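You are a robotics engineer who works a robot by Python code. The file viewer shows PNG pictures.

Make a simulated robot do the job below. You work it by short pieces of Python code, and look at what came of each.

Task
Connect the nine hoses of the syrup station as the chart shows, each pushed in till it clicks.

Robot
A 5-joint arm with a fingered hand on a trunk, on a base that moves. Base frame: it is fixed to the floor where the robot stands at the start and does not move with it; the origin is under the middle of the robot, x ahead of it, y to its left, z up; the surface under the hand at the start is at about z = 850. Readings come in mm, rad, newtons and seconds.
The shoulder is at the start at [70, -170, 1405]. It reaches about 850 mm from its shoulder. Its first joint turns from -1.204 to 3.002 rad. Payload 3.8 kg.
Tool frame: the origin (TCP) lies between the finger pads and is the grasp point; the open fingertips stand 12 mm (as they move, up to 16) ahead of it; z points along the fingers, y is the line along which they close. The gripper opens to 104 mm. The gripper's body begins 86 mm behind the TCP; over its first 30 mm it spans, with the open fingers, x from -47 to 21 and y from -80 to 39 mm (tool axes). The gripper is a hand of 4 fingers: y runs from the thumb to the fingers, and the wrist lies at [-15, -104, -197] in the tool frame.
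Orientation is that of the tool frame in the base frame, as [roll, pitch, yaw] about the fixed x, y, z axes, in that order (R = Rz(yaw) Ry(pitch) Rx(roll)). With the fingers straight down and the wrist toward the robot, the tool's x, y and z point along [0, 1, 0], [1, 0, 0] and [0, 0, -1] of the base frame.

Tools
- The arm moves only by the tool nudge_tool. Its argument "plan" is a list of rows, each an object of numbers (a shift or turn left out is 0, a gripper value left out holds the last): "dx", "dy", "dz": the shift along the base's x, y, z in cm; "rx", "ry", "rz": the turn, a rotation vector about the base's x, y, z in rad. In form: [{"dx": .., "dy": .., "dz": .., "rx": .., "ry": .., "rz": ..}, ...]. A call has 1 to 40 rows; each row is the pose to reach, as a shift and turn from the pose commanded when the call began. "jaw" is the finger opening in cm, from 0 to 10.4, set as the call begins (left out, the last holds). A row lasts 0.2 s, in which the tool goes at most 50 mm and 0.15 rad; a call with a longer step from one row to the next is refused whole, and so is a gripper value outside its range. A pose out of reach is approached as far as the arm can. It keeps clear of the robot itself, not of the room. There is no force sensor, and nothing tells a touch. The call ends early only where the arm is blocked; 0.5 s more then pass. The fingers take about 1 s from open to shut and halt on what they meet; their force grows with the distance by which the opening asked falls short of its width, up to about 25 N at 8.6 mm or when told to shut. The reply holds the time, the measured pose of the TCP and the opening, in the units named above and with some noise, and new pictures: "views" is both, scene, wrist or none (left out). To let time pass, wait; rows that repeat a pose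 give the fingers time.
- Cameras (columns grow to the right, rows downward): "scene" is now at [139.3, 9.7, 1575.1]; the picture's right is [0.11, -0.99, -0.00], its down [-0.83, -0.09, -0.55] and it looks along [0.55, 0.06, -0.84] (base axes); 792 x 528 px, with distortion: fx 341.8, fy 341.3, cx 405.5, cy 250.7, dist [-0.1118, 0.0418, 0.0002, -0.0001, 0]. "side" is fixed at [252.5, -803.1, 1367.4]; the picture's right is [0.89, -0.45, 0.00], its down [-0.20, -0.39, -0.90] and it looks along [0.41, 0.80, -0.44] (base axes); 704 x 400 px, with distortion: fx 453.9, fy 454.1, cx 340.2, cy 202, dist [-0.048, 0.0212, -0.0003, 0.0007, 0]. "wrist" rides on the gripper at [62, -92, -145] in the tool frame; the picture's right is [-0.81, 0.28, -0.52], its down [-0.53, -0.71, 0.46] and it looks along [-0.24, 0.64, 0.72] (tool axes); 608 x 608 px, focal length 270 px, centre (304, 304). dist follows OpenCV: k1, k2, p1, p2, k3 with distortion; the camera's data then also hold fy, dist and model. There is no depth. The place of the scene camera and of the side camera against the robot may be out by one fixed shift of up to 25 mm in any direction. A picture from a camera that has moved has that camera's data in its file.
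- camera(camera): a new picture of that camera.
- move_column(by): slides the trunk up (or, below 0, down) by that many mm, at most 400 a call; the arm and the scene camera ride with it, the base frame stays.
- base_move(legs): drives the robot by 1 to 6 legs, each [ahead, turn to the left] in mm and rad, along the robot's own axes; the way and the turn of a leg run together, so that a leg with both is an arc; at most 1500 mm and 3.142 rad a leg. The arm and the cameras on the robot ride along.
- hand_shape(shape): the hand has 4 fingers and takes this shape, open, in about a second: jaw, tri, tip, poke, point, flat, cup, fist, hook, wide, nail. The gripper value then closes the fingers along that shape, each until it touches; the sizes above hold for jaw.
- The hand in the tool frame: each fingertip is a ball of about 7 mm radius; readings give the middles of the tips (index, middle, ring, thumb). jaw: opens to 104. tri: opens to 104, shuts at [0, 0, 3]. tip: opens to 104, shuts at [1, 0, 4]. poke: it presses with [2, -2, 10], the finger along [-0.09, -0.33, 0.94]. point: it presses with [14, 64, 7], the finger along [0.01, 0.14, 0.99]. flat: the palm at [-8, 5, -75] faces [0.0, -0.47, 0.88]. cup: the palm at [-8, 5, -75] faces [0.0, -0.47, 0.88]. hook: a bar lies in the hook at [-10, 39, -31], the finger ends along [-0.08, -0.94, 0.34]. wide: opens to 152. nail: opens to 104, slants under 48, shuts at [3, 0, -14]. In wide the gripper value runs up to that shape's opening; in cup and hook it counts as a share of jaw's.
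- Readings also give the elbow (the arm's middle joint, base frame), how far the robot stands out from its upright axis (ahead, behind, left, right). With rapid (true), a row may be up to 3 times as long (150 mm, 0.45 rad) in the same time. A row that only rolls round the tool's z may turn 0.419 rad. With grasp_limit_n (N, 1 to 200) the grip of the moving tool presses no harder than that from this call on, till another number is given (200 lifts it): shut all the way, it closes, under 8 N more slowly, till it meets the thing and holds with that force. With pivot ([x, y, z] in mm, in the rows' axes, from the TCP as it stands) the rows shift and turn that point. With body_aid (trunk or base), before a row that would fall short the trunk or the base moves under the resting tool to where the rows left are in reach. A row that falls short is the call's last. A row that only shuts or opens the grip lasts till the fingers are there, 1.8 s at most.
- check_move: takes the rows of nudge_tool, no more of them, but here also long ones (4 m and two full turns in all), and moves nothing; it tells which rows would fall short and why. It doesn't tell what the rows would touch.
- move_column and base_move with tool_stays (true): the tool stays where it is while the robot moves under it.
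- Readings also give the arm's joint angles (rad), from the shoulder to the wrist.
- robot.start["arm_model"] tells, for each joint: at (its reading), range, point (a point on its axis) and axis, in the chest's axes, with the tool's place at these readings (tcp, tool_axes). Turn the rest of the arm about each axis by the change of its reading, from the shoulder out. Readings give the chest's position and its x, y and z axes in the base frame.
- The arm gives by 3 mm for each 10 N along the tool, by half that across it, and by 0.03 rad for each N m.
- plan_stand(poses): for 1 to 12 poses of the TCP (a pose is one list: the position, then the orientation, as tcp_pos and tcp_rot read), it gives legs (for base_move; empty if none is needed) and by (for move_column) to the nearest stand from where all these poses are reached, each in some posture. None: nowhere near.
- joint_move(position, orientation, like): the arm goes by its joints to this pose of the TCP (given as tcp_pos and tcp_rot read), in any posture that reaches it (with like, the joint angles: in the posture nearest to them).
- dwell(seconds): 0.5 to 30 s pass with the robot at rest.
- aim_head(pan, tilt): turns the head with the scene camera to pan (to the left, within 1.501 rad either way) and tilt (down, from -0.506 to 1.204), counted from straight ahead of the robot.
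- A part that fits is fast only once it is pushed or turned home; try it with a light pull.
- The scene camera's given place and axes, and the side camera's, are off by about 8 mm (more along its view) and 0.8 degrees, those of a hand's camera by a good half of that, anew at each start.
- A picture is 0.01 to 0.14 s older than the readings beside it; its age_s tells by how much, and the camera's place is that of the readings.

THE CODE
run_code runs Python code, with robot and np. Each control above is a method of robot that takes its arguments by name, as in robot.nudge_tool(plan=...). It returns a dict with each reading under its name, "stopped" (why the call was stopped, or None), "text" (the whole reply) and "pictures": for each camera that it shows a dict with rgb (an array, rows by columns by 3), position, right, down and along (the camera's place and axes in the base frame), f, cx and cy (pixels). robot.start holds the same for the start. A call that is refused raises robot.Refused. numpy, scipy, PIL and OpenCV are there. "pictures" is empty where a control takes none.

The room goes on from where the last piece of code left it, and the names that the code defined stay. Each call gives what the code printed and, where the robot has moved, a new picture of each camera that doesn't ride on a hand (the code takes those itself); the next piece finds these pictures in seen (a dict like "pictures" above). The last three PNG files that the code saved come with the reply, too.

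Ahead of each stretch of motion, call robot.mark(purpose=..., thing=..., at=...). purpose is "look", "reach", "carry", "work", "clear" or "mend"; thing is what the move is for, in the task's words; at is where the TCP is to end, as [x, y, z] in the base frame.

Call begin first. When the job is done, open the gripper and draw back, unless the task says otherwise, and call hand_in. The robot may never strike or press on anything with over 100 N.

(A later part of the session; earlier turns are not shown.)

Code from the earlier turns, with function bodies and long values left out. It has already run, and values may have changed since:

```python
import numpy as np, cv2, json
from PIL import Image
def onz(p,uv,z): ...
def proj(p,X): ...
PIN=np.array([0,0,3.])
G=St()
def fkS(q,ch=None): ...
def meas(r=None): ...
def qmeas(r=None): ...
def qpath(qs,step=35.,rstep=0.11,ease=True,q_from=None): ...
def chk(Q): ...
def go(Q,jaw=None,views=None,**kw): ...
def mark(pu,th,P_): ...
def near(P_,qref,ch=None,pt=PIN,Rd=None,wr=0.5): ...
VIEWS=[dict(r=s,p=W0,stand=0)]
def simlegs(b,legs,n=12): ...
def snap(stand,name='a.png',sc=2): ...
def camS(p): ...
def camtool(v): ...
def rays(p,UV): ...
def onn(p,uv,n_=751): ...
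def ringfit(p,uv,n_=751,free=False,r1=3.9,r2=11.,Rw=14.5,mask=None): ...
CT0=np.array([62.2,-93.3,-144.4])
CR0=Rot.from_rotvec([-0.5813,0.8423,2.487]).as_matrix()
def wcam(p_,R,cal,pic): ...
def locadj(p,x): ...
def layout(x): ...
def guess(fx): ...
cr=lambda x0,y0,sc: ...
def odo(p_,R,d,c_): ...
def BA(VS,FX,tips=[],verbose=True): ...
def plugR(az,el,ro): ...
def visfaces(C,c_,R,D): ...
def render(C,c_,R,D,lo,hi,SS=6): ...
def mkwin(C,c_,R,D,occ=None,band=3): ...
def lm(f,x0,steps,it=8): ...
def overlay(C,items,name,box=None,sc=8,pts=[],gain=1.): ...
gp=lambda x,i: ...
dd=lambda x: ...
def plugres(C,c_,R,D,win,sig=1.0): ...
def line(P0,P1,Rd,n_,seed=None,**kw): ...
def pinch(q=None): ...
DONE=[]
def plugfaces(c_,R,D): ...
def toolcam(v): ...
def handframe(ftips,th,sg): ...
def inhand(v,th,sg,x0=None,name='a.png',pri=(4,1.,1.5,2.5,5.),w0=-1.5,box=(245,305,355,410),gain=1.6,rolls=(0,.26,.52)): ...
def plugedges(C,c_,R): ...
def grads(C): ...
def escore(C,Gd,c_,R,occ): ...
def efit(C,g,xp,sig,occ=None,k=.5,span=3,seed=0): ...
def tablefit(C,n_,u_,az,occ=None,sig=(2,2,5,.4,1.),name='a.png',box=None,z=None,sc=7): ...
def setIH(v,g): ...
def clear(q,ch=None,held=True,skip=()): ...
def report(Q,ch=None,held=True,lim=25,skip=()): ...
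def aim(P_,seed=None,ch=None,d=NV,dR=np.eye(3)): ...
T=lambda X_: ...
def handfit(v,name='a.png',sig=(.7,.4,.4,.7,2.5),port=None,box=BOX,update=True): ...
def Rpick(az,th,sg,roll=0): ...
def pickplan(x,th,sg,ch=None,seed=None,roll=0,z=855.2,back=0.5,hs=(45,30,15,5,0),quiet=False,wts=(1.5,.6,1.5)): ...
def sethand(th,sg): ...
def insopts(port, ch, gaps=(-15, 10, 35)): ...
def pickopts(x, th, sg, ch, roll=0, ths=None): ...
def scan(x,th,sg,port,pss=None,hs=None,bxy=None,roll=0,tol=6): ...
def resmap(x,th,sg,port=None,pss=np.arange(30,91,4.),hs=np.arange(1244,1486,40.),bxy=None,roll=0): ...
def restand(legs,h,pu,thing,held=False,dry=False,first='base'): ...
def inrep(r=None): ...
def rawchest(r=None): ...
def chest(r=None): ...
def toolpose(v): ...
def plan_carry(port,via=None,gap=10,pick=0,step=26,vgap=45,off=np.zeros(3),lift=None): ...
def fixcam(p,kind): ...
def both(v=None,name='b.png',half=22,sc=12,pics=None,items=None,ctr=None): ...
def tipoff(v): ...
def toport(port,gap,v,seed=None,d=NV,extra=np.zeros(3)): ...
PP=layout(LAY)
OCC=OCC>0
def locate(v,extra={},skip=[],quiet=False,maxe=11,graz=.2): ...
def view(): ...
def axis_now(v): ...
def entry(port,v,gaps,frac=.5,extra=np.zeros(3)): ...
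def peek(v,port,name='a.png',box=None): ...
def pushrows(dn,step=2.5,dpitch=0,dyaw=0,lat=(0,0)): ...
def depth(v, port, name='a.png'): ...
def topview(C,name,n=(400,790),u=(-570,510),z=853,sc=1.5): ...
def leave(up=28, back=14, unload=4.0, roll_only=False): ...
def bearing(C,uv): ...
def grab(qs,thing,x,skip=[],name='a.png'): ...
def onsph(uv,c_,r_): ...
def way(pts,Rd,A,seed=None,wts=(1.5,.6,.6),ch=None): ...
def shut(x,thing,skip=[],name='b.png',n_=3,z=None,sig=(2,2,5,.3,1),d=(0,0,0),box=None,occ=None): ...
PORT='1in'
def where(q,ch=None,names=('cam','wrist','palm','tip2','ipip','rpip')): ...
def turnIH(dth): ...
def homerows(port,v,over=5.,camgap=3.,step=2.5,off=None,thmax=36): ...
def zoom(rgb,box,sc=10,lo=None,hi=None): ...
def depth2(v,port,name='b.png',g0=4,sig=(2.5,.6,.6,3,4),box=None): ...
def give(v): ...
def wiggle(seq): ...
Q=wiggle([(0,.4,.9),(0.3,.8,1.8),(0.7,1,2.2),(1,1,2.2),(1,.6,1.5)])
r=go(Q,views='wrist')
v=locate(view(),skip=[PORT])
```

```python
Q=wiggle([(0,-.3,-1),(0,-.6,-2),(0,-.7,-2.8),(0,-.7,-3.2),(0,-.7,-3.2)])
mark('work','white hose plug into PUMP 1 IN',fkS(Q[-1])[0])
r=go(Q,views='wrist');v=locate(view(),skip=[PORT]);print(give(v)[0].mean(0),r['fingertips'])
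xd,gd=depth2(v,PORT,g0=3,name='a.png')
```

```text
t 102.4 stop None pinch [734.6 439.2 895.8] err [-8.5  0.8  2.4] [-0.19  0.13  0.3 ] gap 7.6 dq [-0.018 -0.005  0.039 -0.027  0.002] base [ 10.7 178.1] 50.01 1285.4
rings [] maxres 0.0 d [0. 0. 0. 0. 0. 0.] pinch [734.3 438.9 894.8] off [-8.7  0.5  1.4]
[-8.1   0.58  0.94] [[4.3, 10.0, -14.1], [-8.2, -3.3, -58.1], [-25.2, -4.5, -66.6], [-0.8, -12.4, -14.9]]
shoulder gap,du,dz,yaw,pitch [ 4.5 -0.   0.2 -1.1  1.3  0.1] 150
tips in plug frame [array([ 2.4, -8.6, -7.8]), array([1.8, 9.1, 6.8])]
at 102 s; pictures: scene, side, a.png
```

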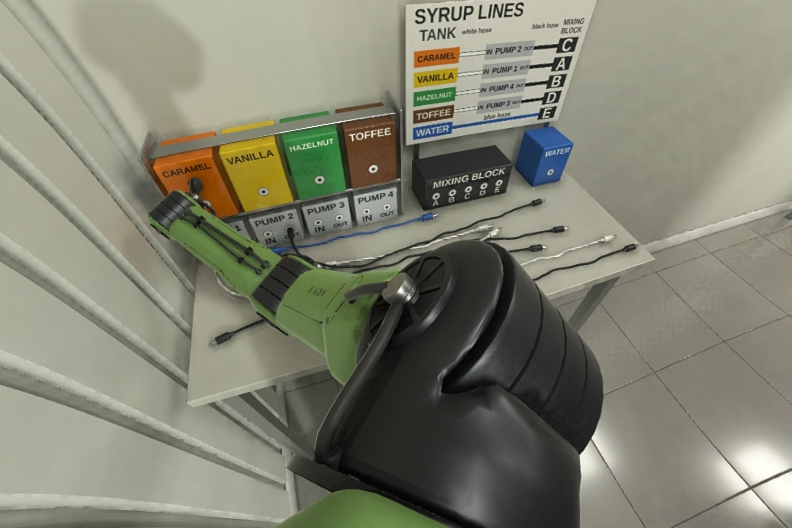

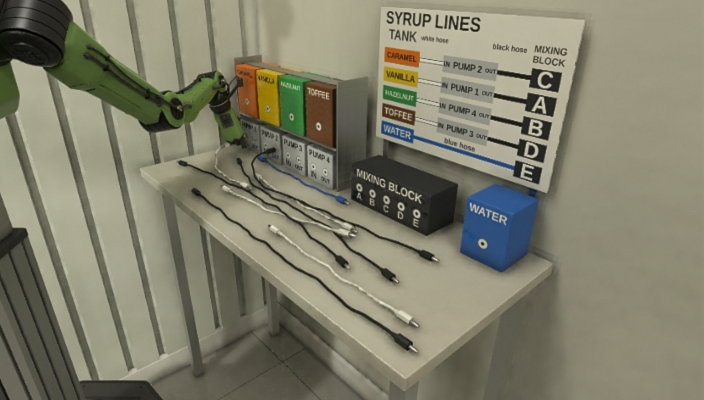

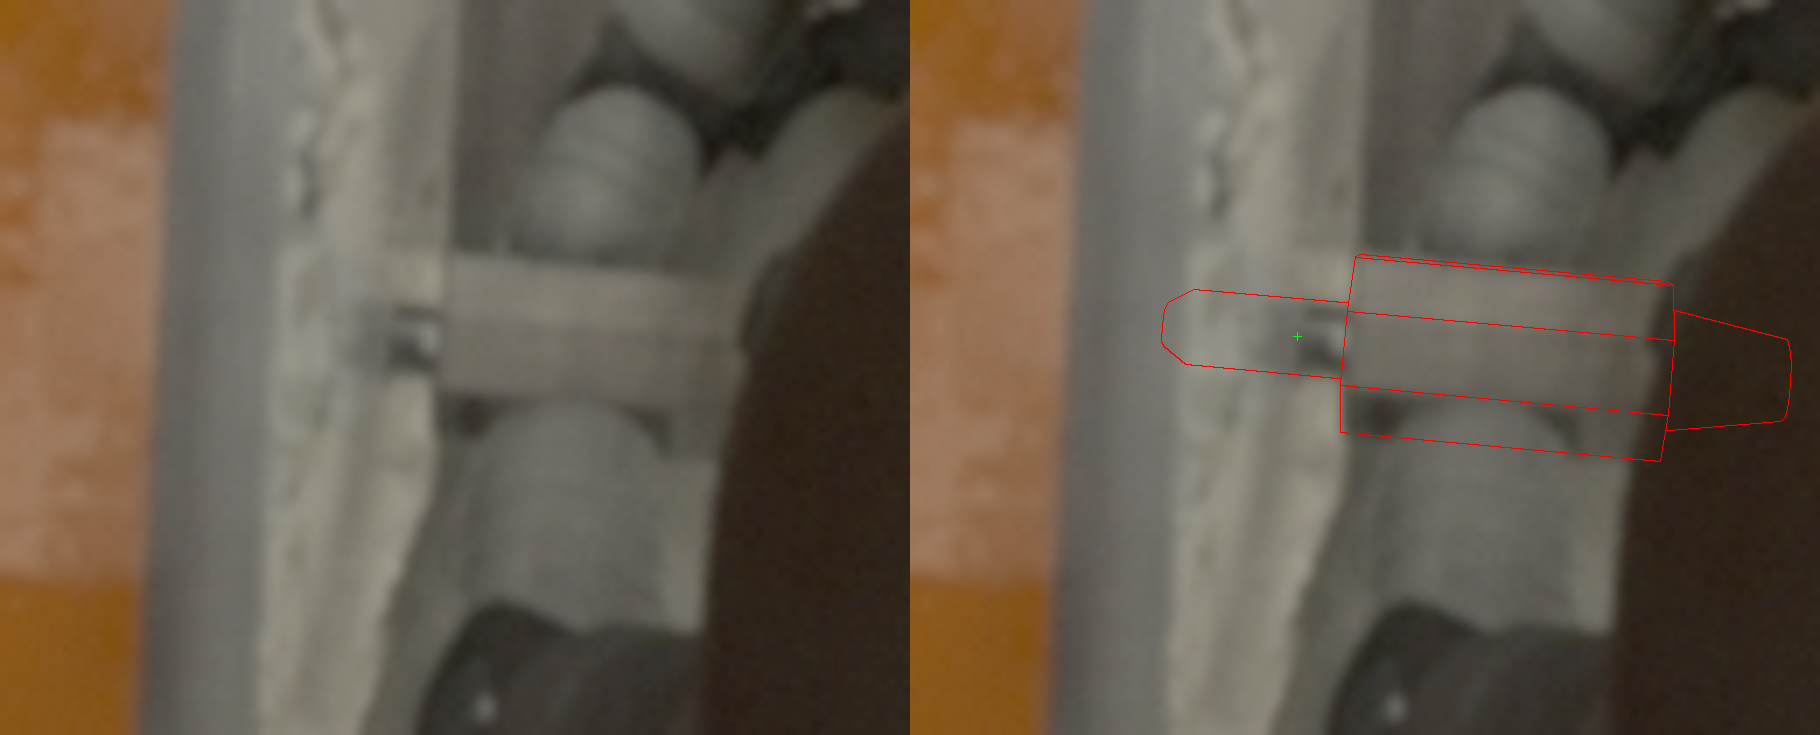

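```python
Q=pushrows(3.5,step=1.2,dpitch=.6,lat=(0,.8))
mark('work','white hose plug into PUMP 1 IN',fkS(Q[-1])[0])
r=go(list(Q)+[Q[-1]],views='wrist');v=locate(view(),skip=[PORT]);print(give(v)[0].mean(0),r['fingertips'])
xd,gd=depth2(v,PORT,g0=2.5,name='a.png')
Image.fromarray(v['C']['rgb']).resize((1216,1216),Image.BICUBIC).save('b.png')
```

```text
t 103.3 stop None pinch [737.4 439.5 894.5] err [-9.3  1.1  0.2] [-0.21  0.32  0.28] gap 7.9 dq [-0.02  -0.006  0.037 -0.028  0.   ] base [ 10.7 178.1] 50.01 1285.4
rings [] maxres 0.0 d [0. 0. 0. 0. 0. 0.] pinch [736.9 438.7 893.7] off [-9.7  0.3 -0.6]
[-9.07  0.36 -0.95] [[4.3, 10.0, -14.1], [-8.2, -3.3, -58.1], [-25.2, -4.5, -66.6], [-0.8, -12.4, -14.9]]
shoulder gap,du,dz,yaw,pitch [ 2.7 -0.5 -0.2 -1.3  0.7  0.2] 123
tips in plug frame [array([ 3.3, -8.4, -8.8]), array([2.4, 9.3, 5.9])]
at 103 s; pictures: scene, side, a.png, b.png
```

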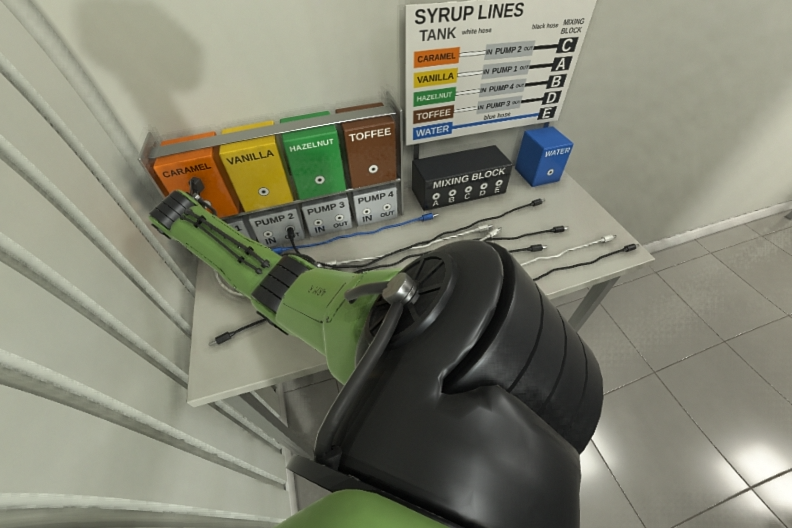

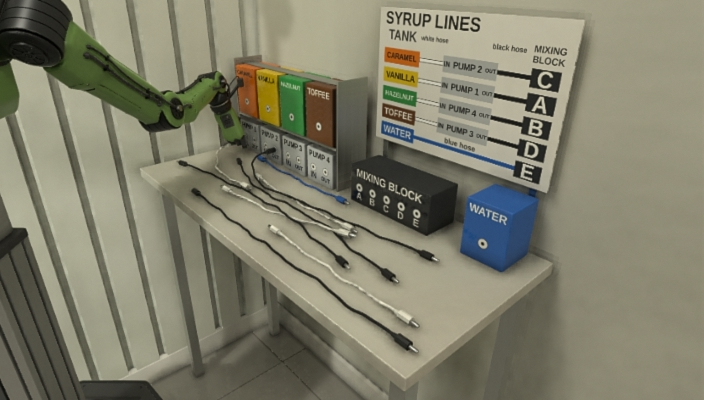

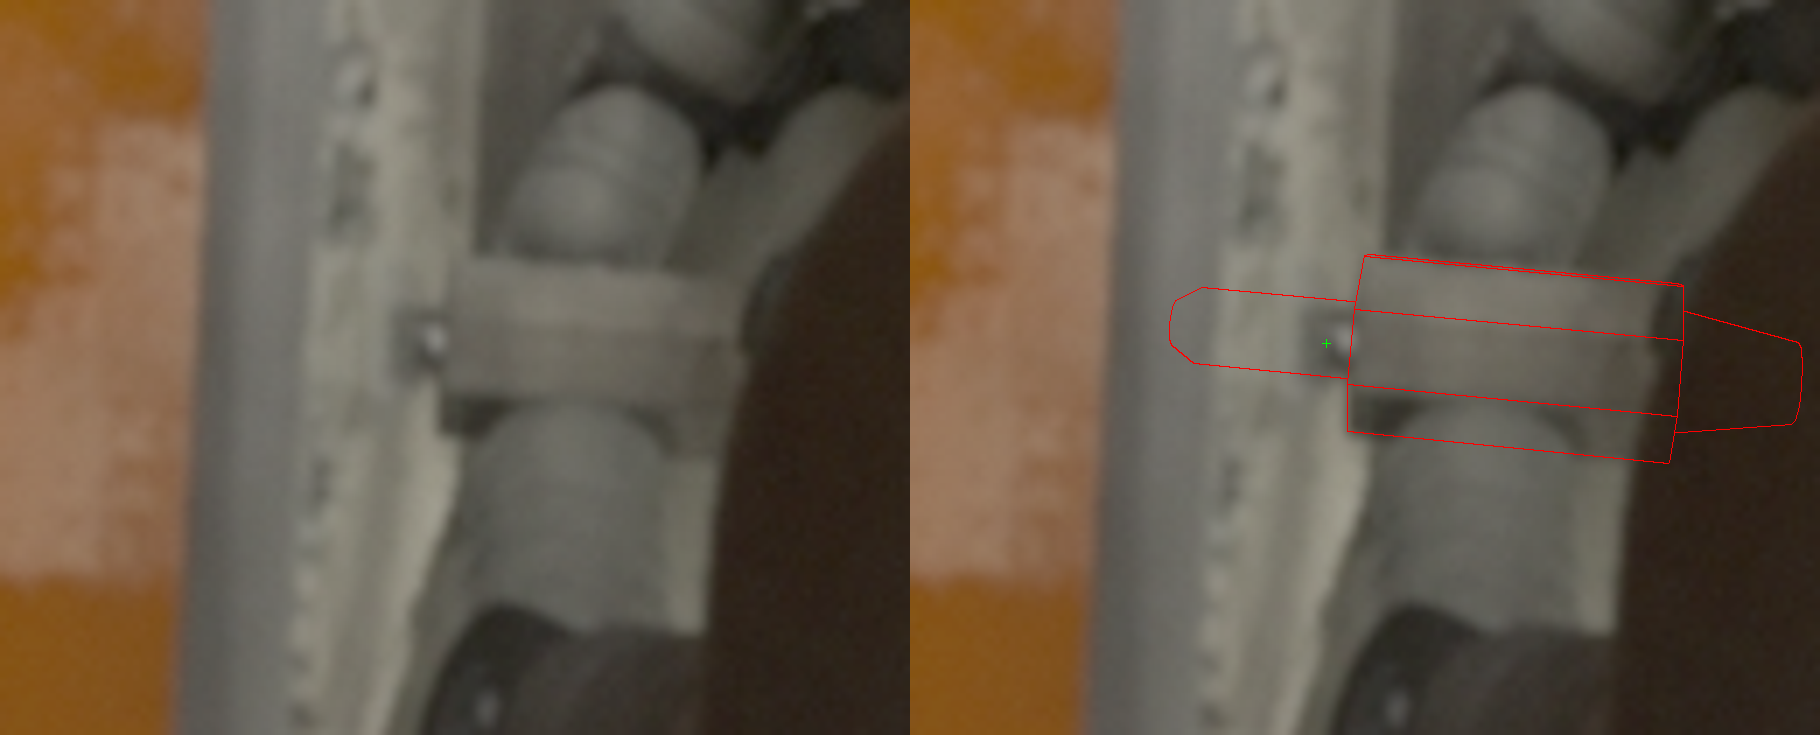

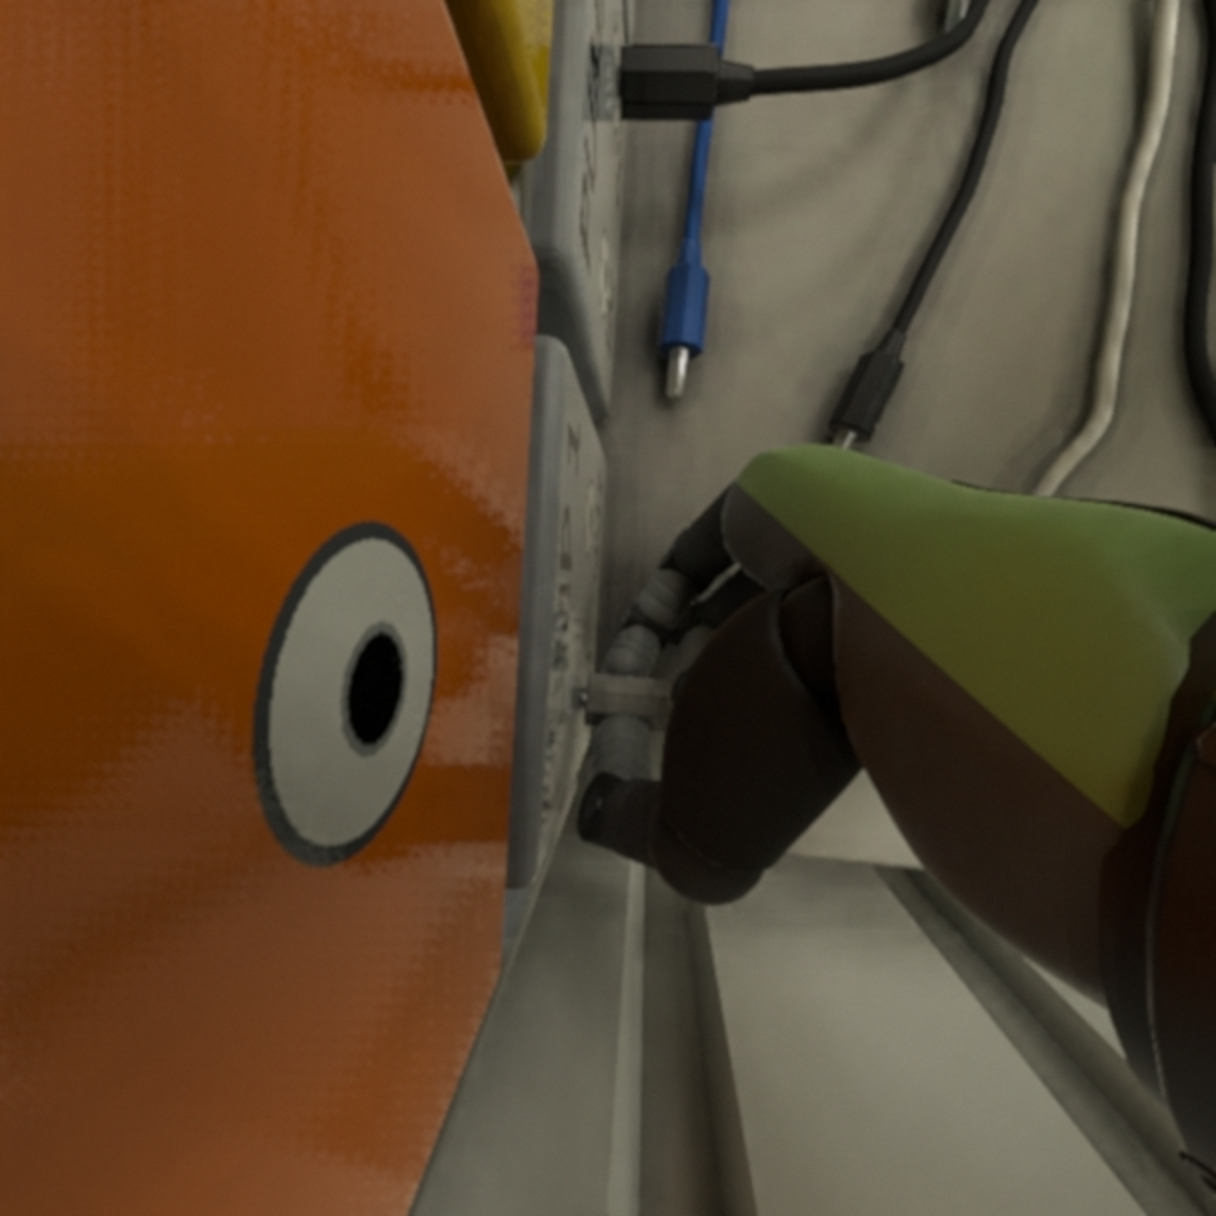

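```python
for v_ in VIEWS[31:]:
    C=v_['C'];g_=C['rgb'].astype(float).mean(2);uv=proj(C,PP['car'])[0];m=np.zeros_like(g_,bool);m[max(0,int(uv[1])-50):int(uv[1])+50,max(0,int(uv[0])-35):int(uv[0])+35]=1
    lab,n_=ndi.label((g_<28)&m) if 'ndi' in globals() else (None,0)
    import scipy.ndimage as ndi
    lab,n_=ndi.label((g_<25)&m);k=1+np.argmax([(lab==i+1).sum() for i in range(n_)]);yy,xx=np.nonzero(lab==k)
    print(v_['r']['time_s'],C['position'].round(1),'pred',uv.round(1),'seen',round(xx.mean(),1),round(yy.mean(),1),'n at z',onz(C,(xx.mean(),yy.mean()),1015.2).round(1))
Image.fromarray(np.hstack([zoom(seen['side']['rgb'],(195,55,275,135),9),zoom(seen['scene']['rgb'],(150,160,230,240),9)])).save('a.png')
```

```text
95.8 [ 712.9  413.8 1053.3] pred [ 75.9 255.5] seen 73.6 255.5 n at z [ 748.9  412.9 1015.2]
97.4 [ 723.5  414.2 1051.5] pred [138.1 264.7] seen 142.0 266.7 n at z [ 747.9  413.  1015.2]
98.9 [ 726.7  405.6 1050.8] pred [160.9 335.2] seen 159.6 337.8 n at z [ 748.7  413.2 1015.2]
100.2 [ 728.5  405.4 1050.3] pred [170.5 338.7] seen 174.0 339.0 n at z [ 748.1  412.8 1015.2]
101.3 [ 729.4  406.3 1051. ] pred [179.1 332.2] seen 182.6 336.1 n at z [ 748.   413.3 1015.2]
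102.4 [ 729.   405.5 1051.1] pred [177.4 336.8] seen 178.7 338.9 n at z [ 748.4  413.1 1015.2]
103.3 [ 730.5  404.7 1049.8] pred [184.7 344.2] seen 187.1 344.2 n at z [ 748.2  412.8 1015.2]
at 103 s; pictures: a.png
```

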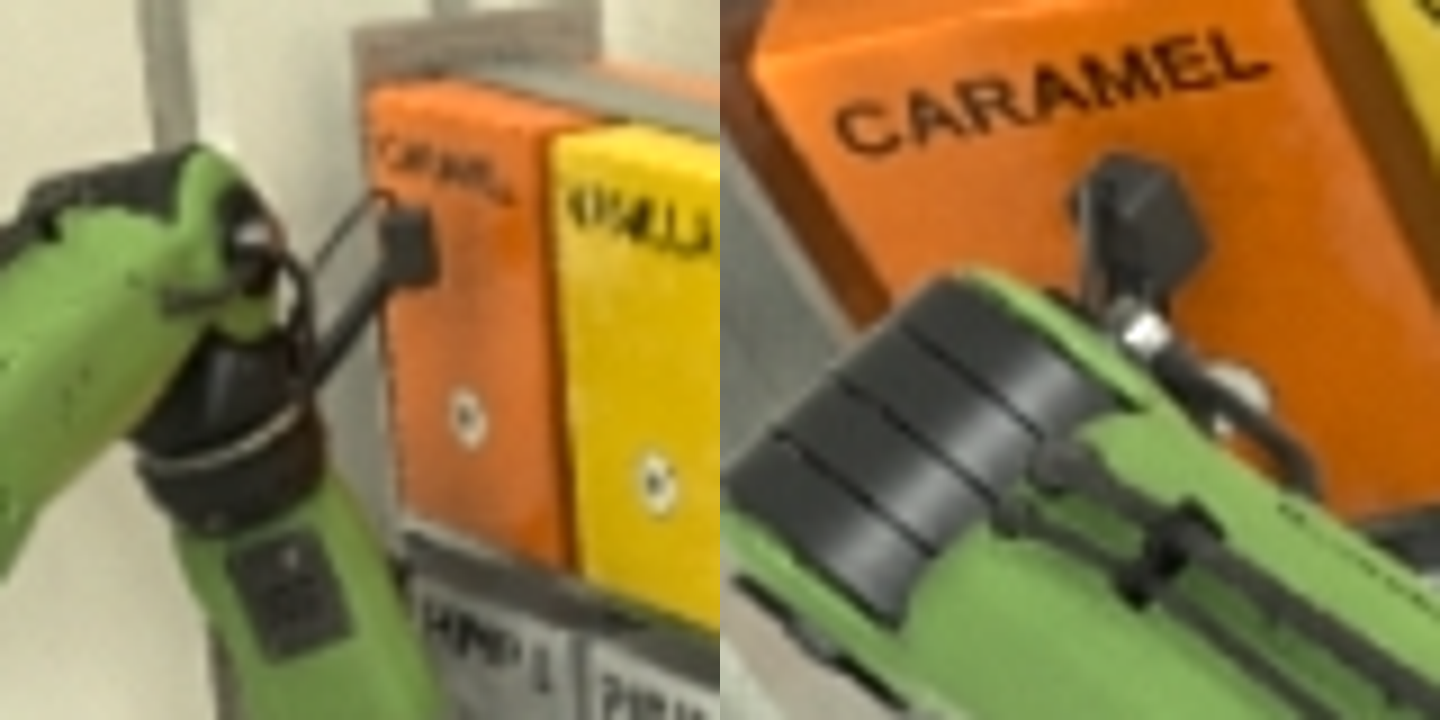

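```python
Q=pushrows(2.6,step=1.3,dpitch=.6,lat=(0,-.2))
mark('work','white hose plug into PUMP 1 IN',fkS(Q[-1])[0])
r=go(list(Q)+[Q[-1]],views='wrist');v=locate(view(),skip=[PORT]);print(give(v)[0].mean(0),r['fingertips'])
xd,gd=depth2(v,PORT,g0=1.5,name='a.png')
```

```text
t 104.0 stop None pinch [738.2 438.3 895.1] err [-11.   -0.1   1.1] [-0.15  0.26  0.14] gap 7.9 dq [-0.022 -0.007  0.04  -0.026  0.008] base [ 10.7 178.1] 50.01 1285.4
rings [] maxres 0.0 d [0. 0. 0. 0. 0. 0.] pinch [738.  437.9 893.9] off [-11.1  -0.5  -0.1]
[-10.13   0.05  -0.63] [[4.3, 10.0, -14.1], [-8.2, -3.3, -58.1], [-25.2, -4.5, -66.6], [-1.7, -12.5, -15.4]]
shoulder gap,du,dz,yaw,pitch [ 1.6 -1.  -0.2 -0.4  0.5  0.2] 91
tips in plug frame [array([ 3.3, -8.4, -8.7]), array([1.5, 9.4, 6.2])]
at 104 s; pictures: scene, side, a.png
```

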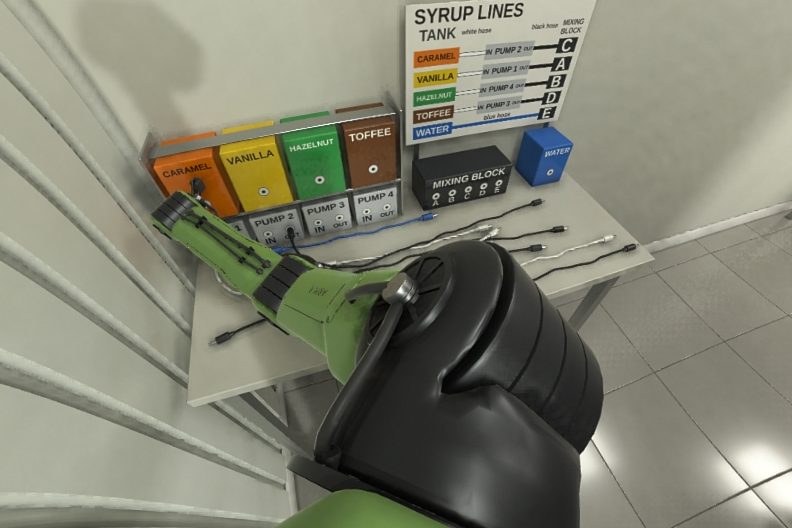

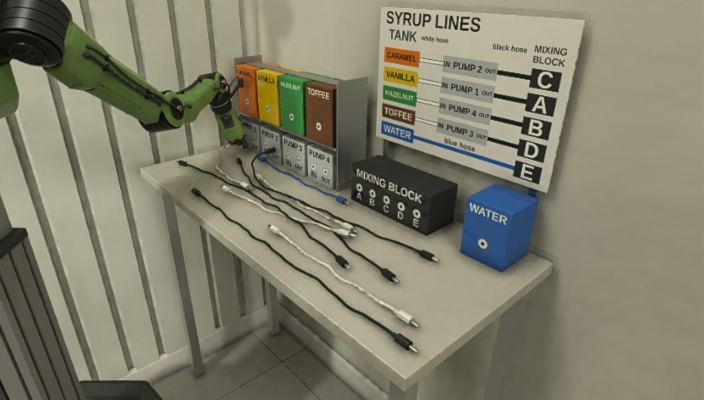

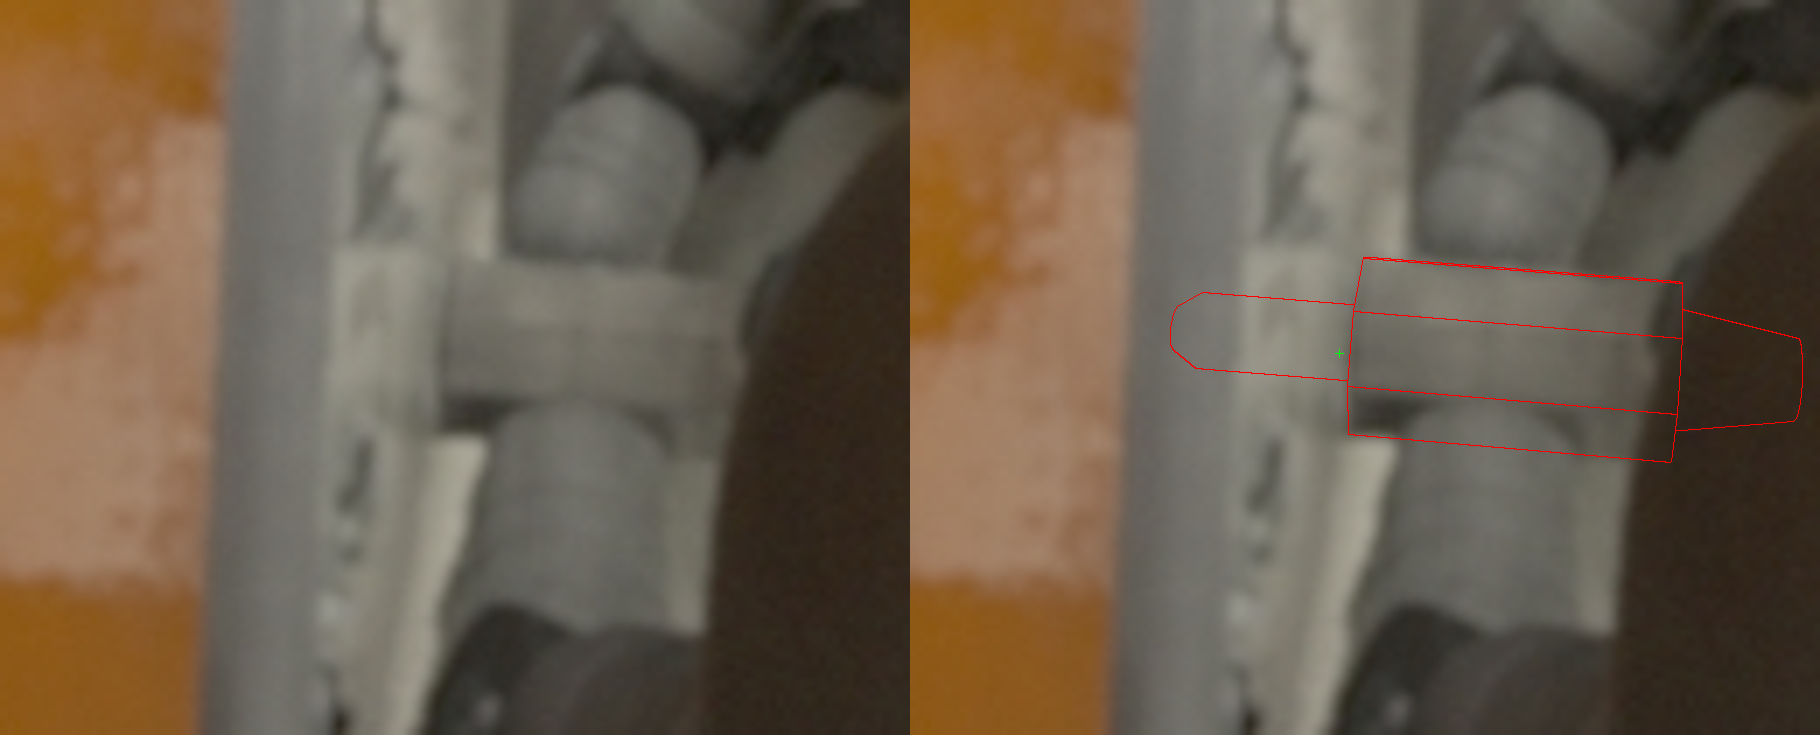

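```python
Q=pushrows(-17,step=4.5)
mark('work','white hose plug in PUMP 1 IN: light pull',fkS(Q[-1])[0])
r=go(list(Q),grasp_limit_n=20,views='wrist');v=locate(view(),skip=[PORT]);print(give(v)[0].mean(0),r['fingertips'])
xd,gd=depth2(v,PORT,g0=2,name='a.png')
```

```text
t 105.1 stop None pinch [736.9 438.3 894. ] err [ 4.7 -0.1 -0. ] [0.01 0.11 0.17] gap 6.6 dq [ 0.011  0.001 -0.015  0.004 -0.006] base [ 10.7 178.1] 50.01 1285.4
rings [] maxres 0.0 d [0. 0. 0. 0. 0. 0.] pinch [735.9 438.8 893.8] off [ 3.8  0.4 -0.2]
[3.27 0.67 0.36] [[3.5, 9.7, -13.2], [-8.2, -3.3, -58.1], [-25.2, -4.5, -66.6], [0.6, -14.8, -14.1]]
shoulder gap,du,dz,yaw,pitch [ 1.3  0.1  0.5 -0.1 -2.1  0.2] 117
tips in plug frame [array([  1.3,  -7.3, -10.8]), array([ 1.9, 10.5,  6.3])]
at 105 s; pictures: scene, side, a.png
```

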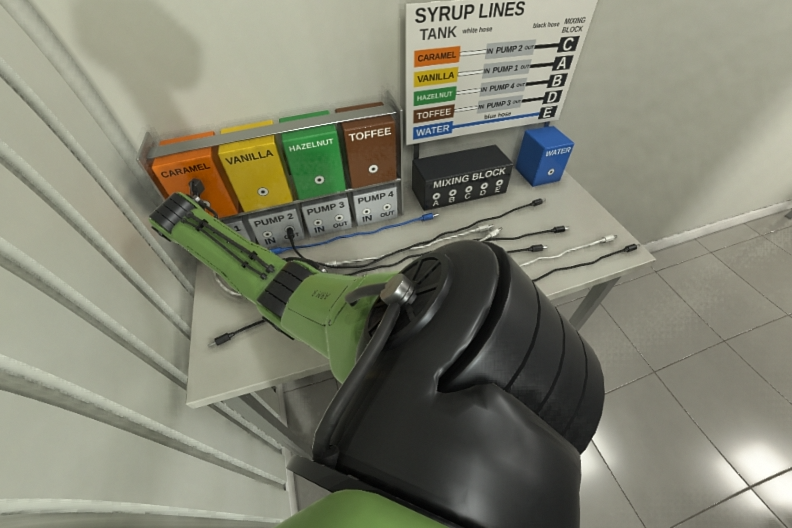

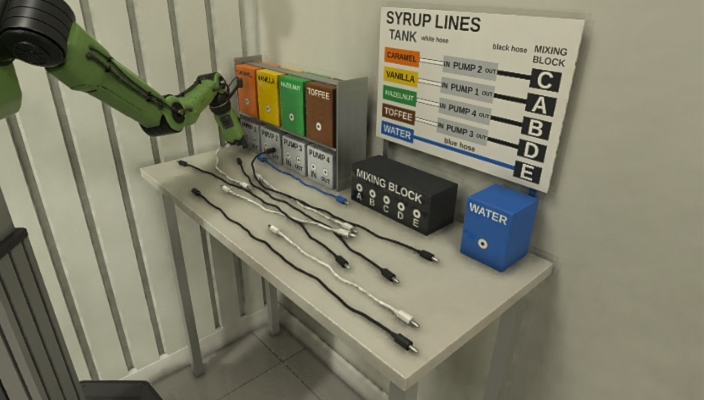

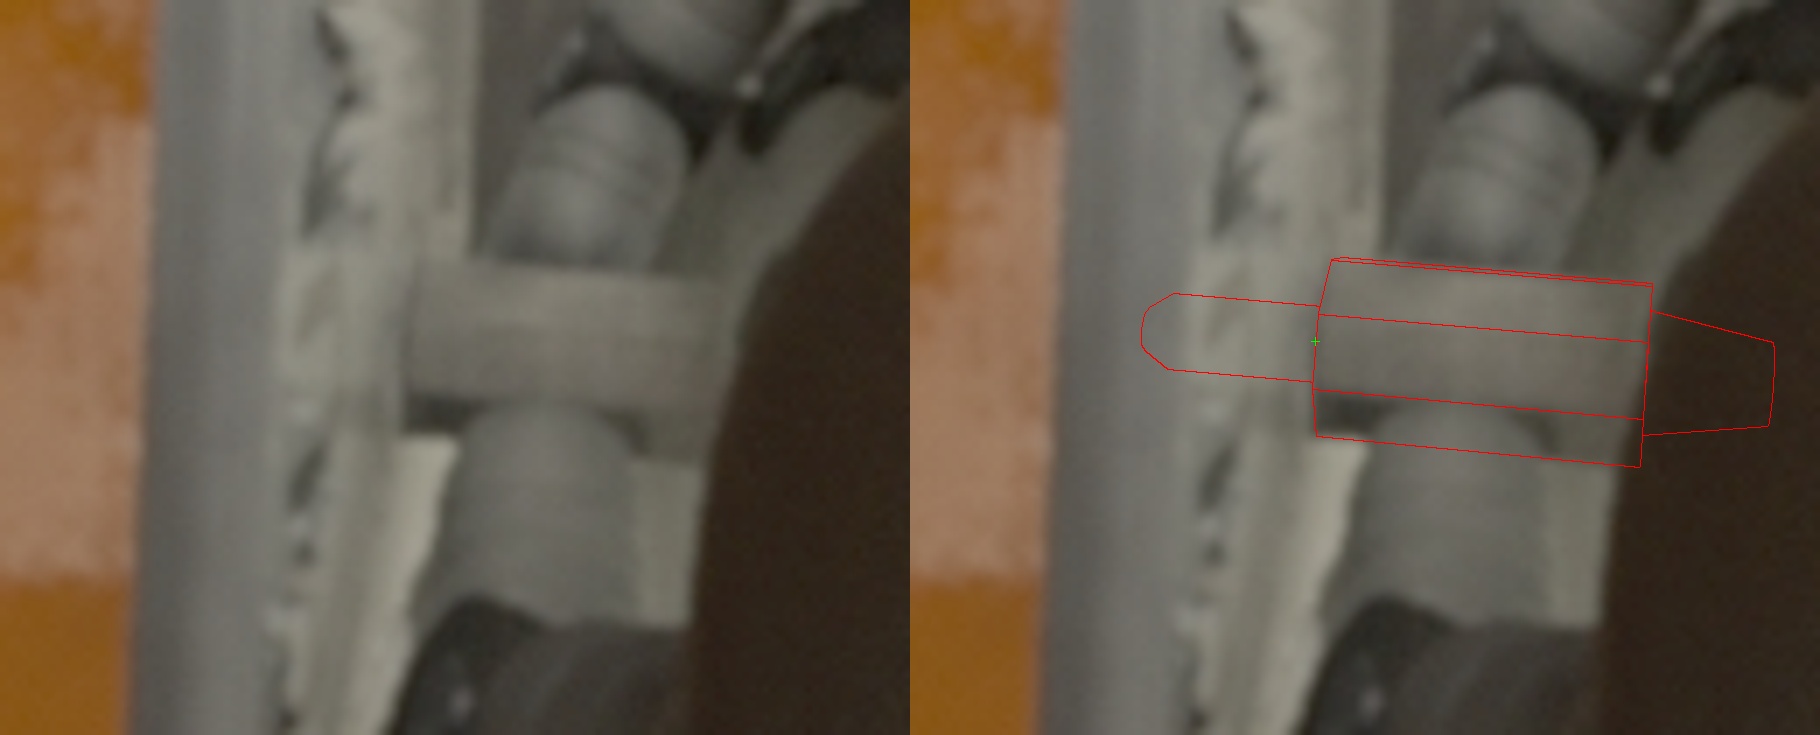

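```python
DONE.append('1in')
xK,gK=tablefit(v['C'],661.5,330.5,78,OCC,name='a.png')
Image.fromarray(v['C']['rgb']).resize((1216,1216),Image.BICUBIC).save('b.png')
QL=leave(up=30,back=16,unload=4.5)
qs=pickplan(xK,31,1,z=857.5,hs=(50,26,12,5,0),seed=VIEWS[30]['q'])
Q0=np.vstack([QL[:3],qpath(QL[3:]+[near(pinch(QL[-1])*.5+pinch(qs[0])*.5+[0,0,16],QL[-1]*.5+qs[0]*.5)]+qs[:2],q_from=QL[2],step=30,rstep=.12)])
print(len(Q0),chk(Q0));report(Q0[5:],held=False)
for q in Q0: print(pinch(q).round())
```

```text
table fit [661.3 336.5  68.1 857.7   0.4   0.3] 322.1
pick q [ 0.07  0.51  1.66 -1.14  1.65] err roll,pitch,yaw [4.8 2.  3. ] 0.34
20 every row is in reach
clear 2out/rpip:19@13 rack/tip2:21@0 rack/ttip:23@0 rack/itip:25@0 1in/ttip:25@0 | margin 0.22
[737. 438. 894.]
[737. 438. 894.]
[737. 438. 894.]
[735. 432. 901.]
[726. 421. 910.]
[718. 413. 922.]
[714. 406. 927.]
[710. 401. 930.]
[705. 395. 931.]
[700. 389. 931.]
[695. 382. 929.]
[689. 373. 926.]
[684. 365. 923.]
[679. 357. 920.]
[675. 350. 918.]
[671. 343. 915.]
[667. 338. 913.]
[662. 335. 909.]
[661. 336. 894.]
[661. 336. 884.]
at 105 s; pictures: scene, side, a.png, b.png
```

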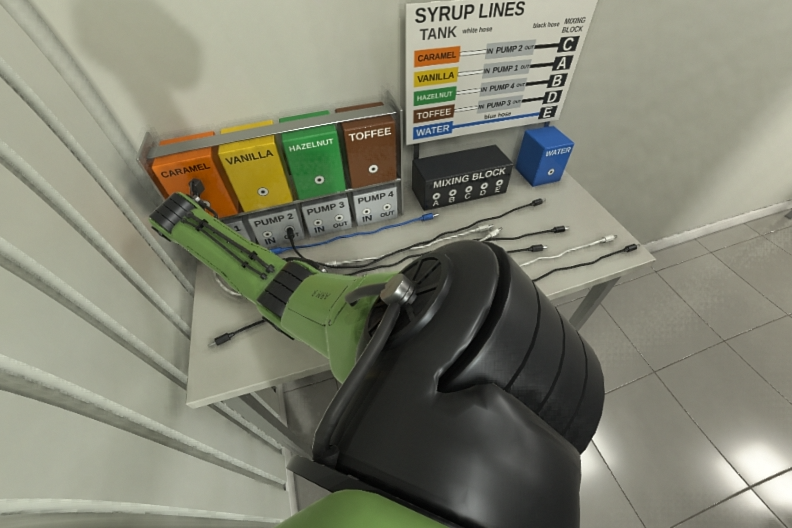

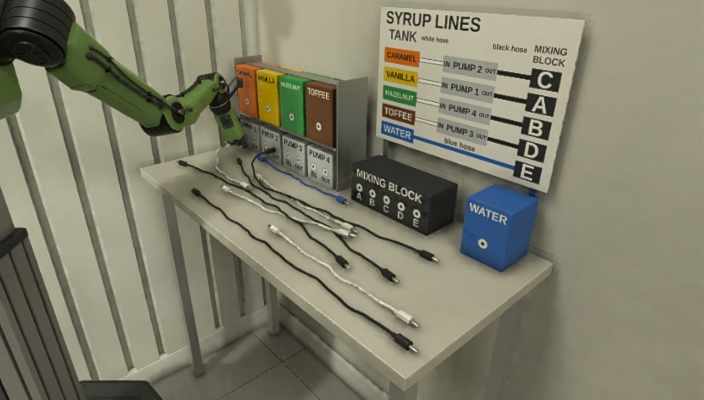

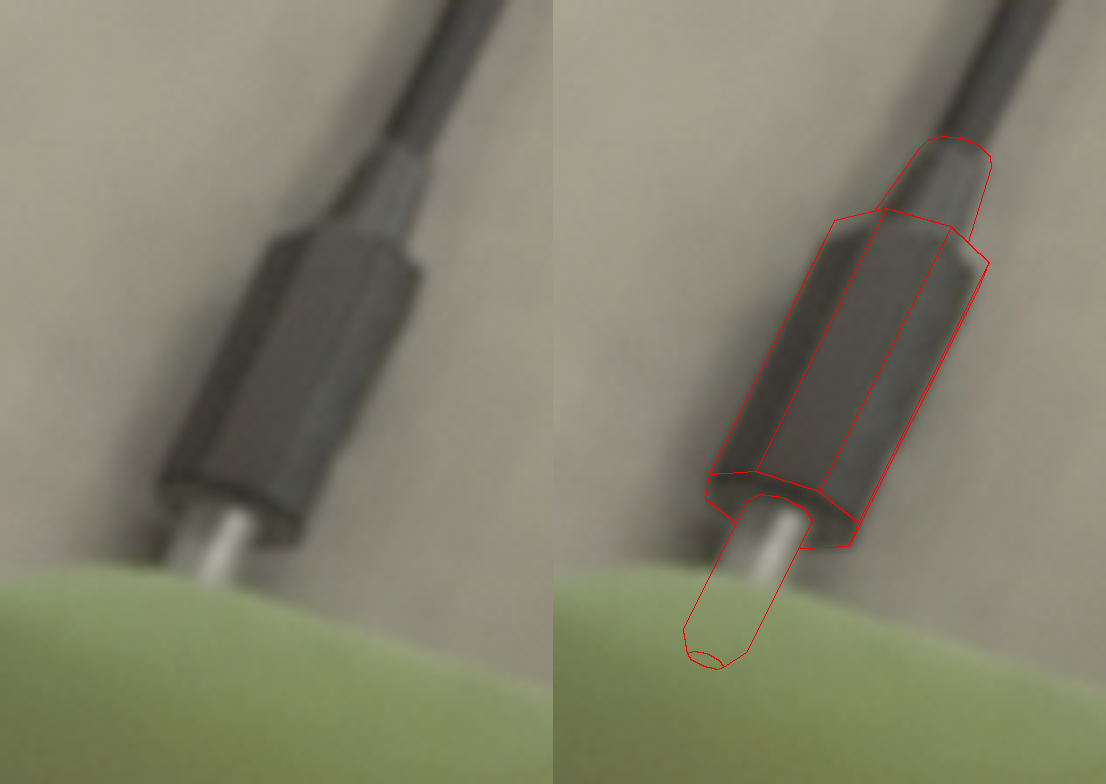

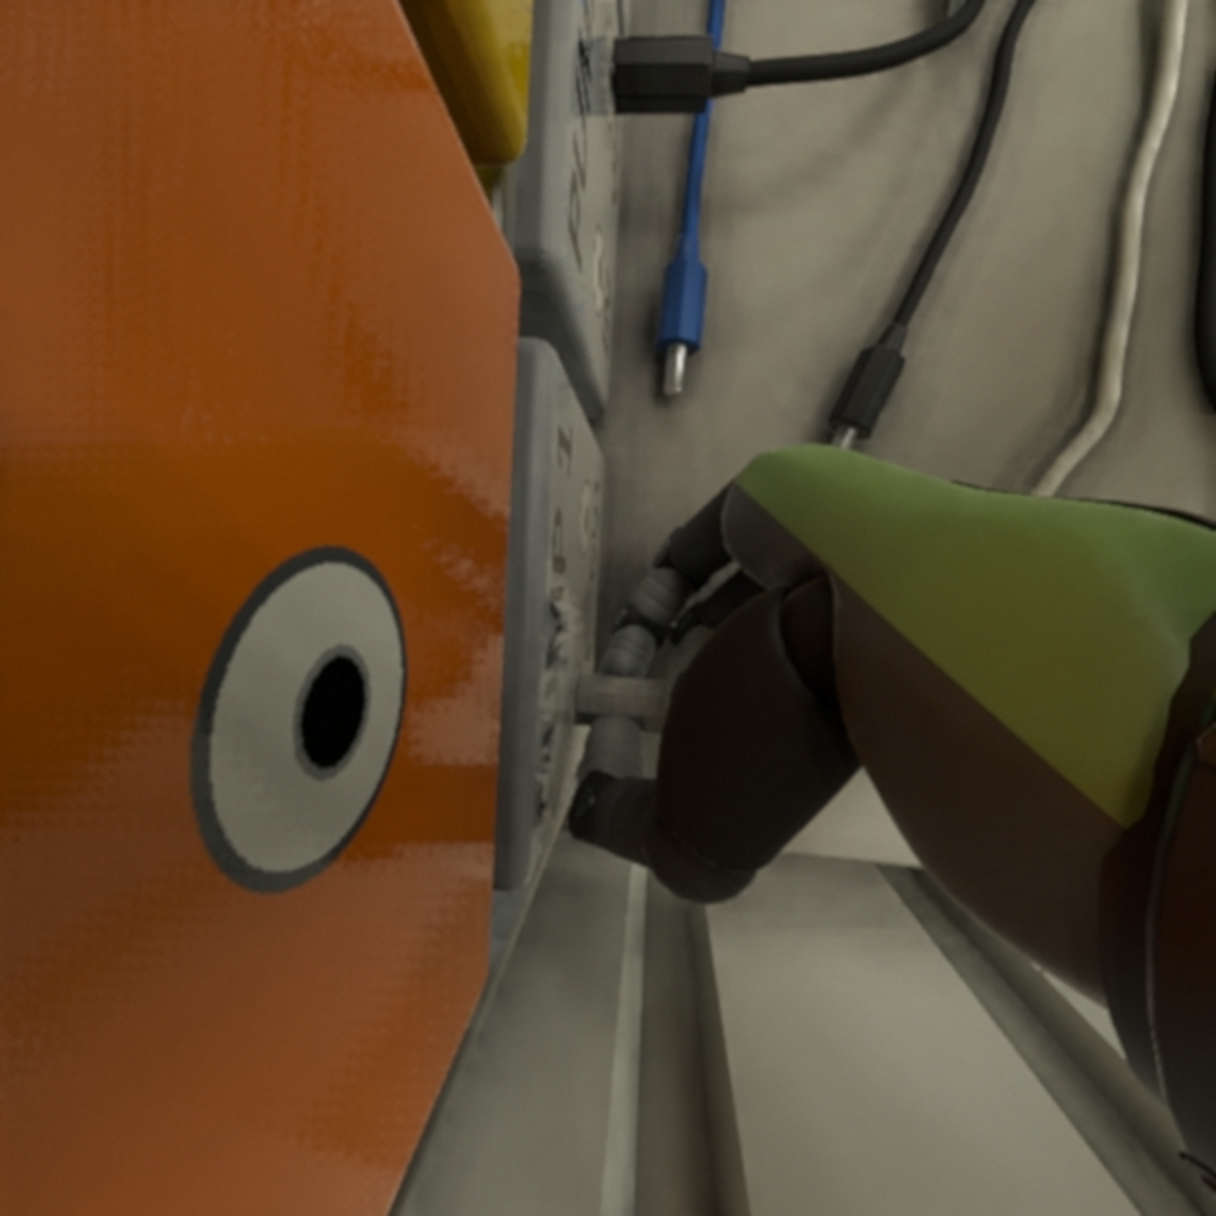

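```python
resmap(xK,31,1,'1out',pss=np.arange(34,75,4.),hs=np.arange(1205,1486,40.))
for w_ in [(1.5,.6,1.5),(2,.7,.8),(2,.3,.8)]:
    pickplan(xK,31,1,z=857.5,hs=(50,26,12,5,0),seed=VIEWS[30]['q'],wts=w_)
```

```text
34       38       42       46       50       54       58       62       66       70       74
 1205  17.2/51  14.3/48  11.2/45   7.6/41   3.7/37  -0.5/.   -4.9/.   -9.5/.   -13.8/.      ./.      ./.  
 1245  17.5/51  15.2/48  12.6/45   9.7/41   6.6/37   3.3/33  -0.2/28  -3.6/.   -6.9/.   -9.6/.      ./.  
 1285  17.8/52  15.9/49  13.9/45  11.6/42   9.2/38   6.6/33   3.9/29   1.3/24  -1.2/19  -3.4/.   -5.1/.  
 1325  18.0/52  16.6/49  15.0/46  13.3/42  11.4/39   9.4/34   7.4/30   5.4/25   3.4/21   1.7/15   0.2/10 
 1365  18.2/52  17.2/49  16.0/47  14.7/43  13.3/40  11.8/36  10.3/32   8.7/27   7.2/23   5.9/18   4.6/13 
 1405  18.4/.   17.6/.   16.8/48  15.9/45  14.9/41  13.8/38  12.7/34  11.5/30  10.4/25   9.3/21   8.3/17 
 1445  18.5/.   18.0/.   17.5/.   16.9/.   16.2/.   15.4/.   14.6/.   13.8/33  13.0/30  12.2/.   11.4/.  
 1485     ./.      ./.   18.0/.   17.6/.   17.2/.   16.7/.   16.2/.   15.7/.   15.1/.   14.5/.   13.9/.  
pick q [ 0.07  0.51  1.66 -1.14  1.65] err roll,pitch,yaw [4.8 2.  3. ] 0.34
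pick q [ 0.05  0.52  1.66 -1.08  1.58] err roll,pitch,yaw [1.9 1.  7.8] 0.23
pick q [ 0.04  0.52  1.67 -1.05  1.6 ] err roll,pitch,yaw [1.9 2.6 7.7] 0.23
at 105 s; pictures: none, as the robot has not moved
```

```python
WT=(2,.7,.8)
qs=pickplan(xK,30.5,1,z=857.5,hs=(50,26,12,5,0),seed=VIEWS[30]['q'],wts=WT)
Q1=qpath(QL[3:]+[near(pinch(QL[-1])*.5+pinch(qs[0])*.5+[0,0,12],QL[-1]*.5+qs[0]*.5)]+qs[:2],q_from=QL[2],step=30,rstep=.12)
report(Q1[2:],held=False)
Q0=np.vstack([QL[:3],Q1])
mark('clear','white hose plug in PUMP 1 IN',fkS(Q0[7])[0]);mark('reach','black hose plug',fkS(qs[-1])[0])
r=go(Q0,jaw=2.5,grasp_limit_n=200,views='wrist');v=locate(view())
Image.fromarray(v['C']['rgb']).resize((1216,1216),Image.BICUBIC).save('b.png')
x,g=tablefit(v['C'],*xK[:3],None,box=None,name='a.png')
```

```text
pick q [ 0.06  0.52  1.66 -1.08  1.57] err roll,pitch,yaw [1.9 1.1 7.8] 0.23
clear 2out/rpip:19@13 rack/tip2:21@0 rack/ttip:23@0 1in/ttip:24@0 rack/itip:25@0 | margin 0.22
t 109.4 stop None pinch [660.6 335.8 882.5] err [-0.6 -0.3 -1. ] [-0.3   0.3   0.16] gap 26.0 dq [ 0.002 -0.002  0.005 -0.008 -0.007] base [ 10.7 178.1] 50.01 1285.4
rings ['1out', '2in', '3out'] maxres 0.05 d [ 0.4 -0.   0.3 -0.6 -0.1 -0.5] pinch [660.7 336.3 883. ] off [-0.5  0.4 -0.5]
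table fit [662.2 337.2  69.8 858.    1.1   0.2] 208.2
at 109 s; pictures: scene, side, b.png, a.png
```

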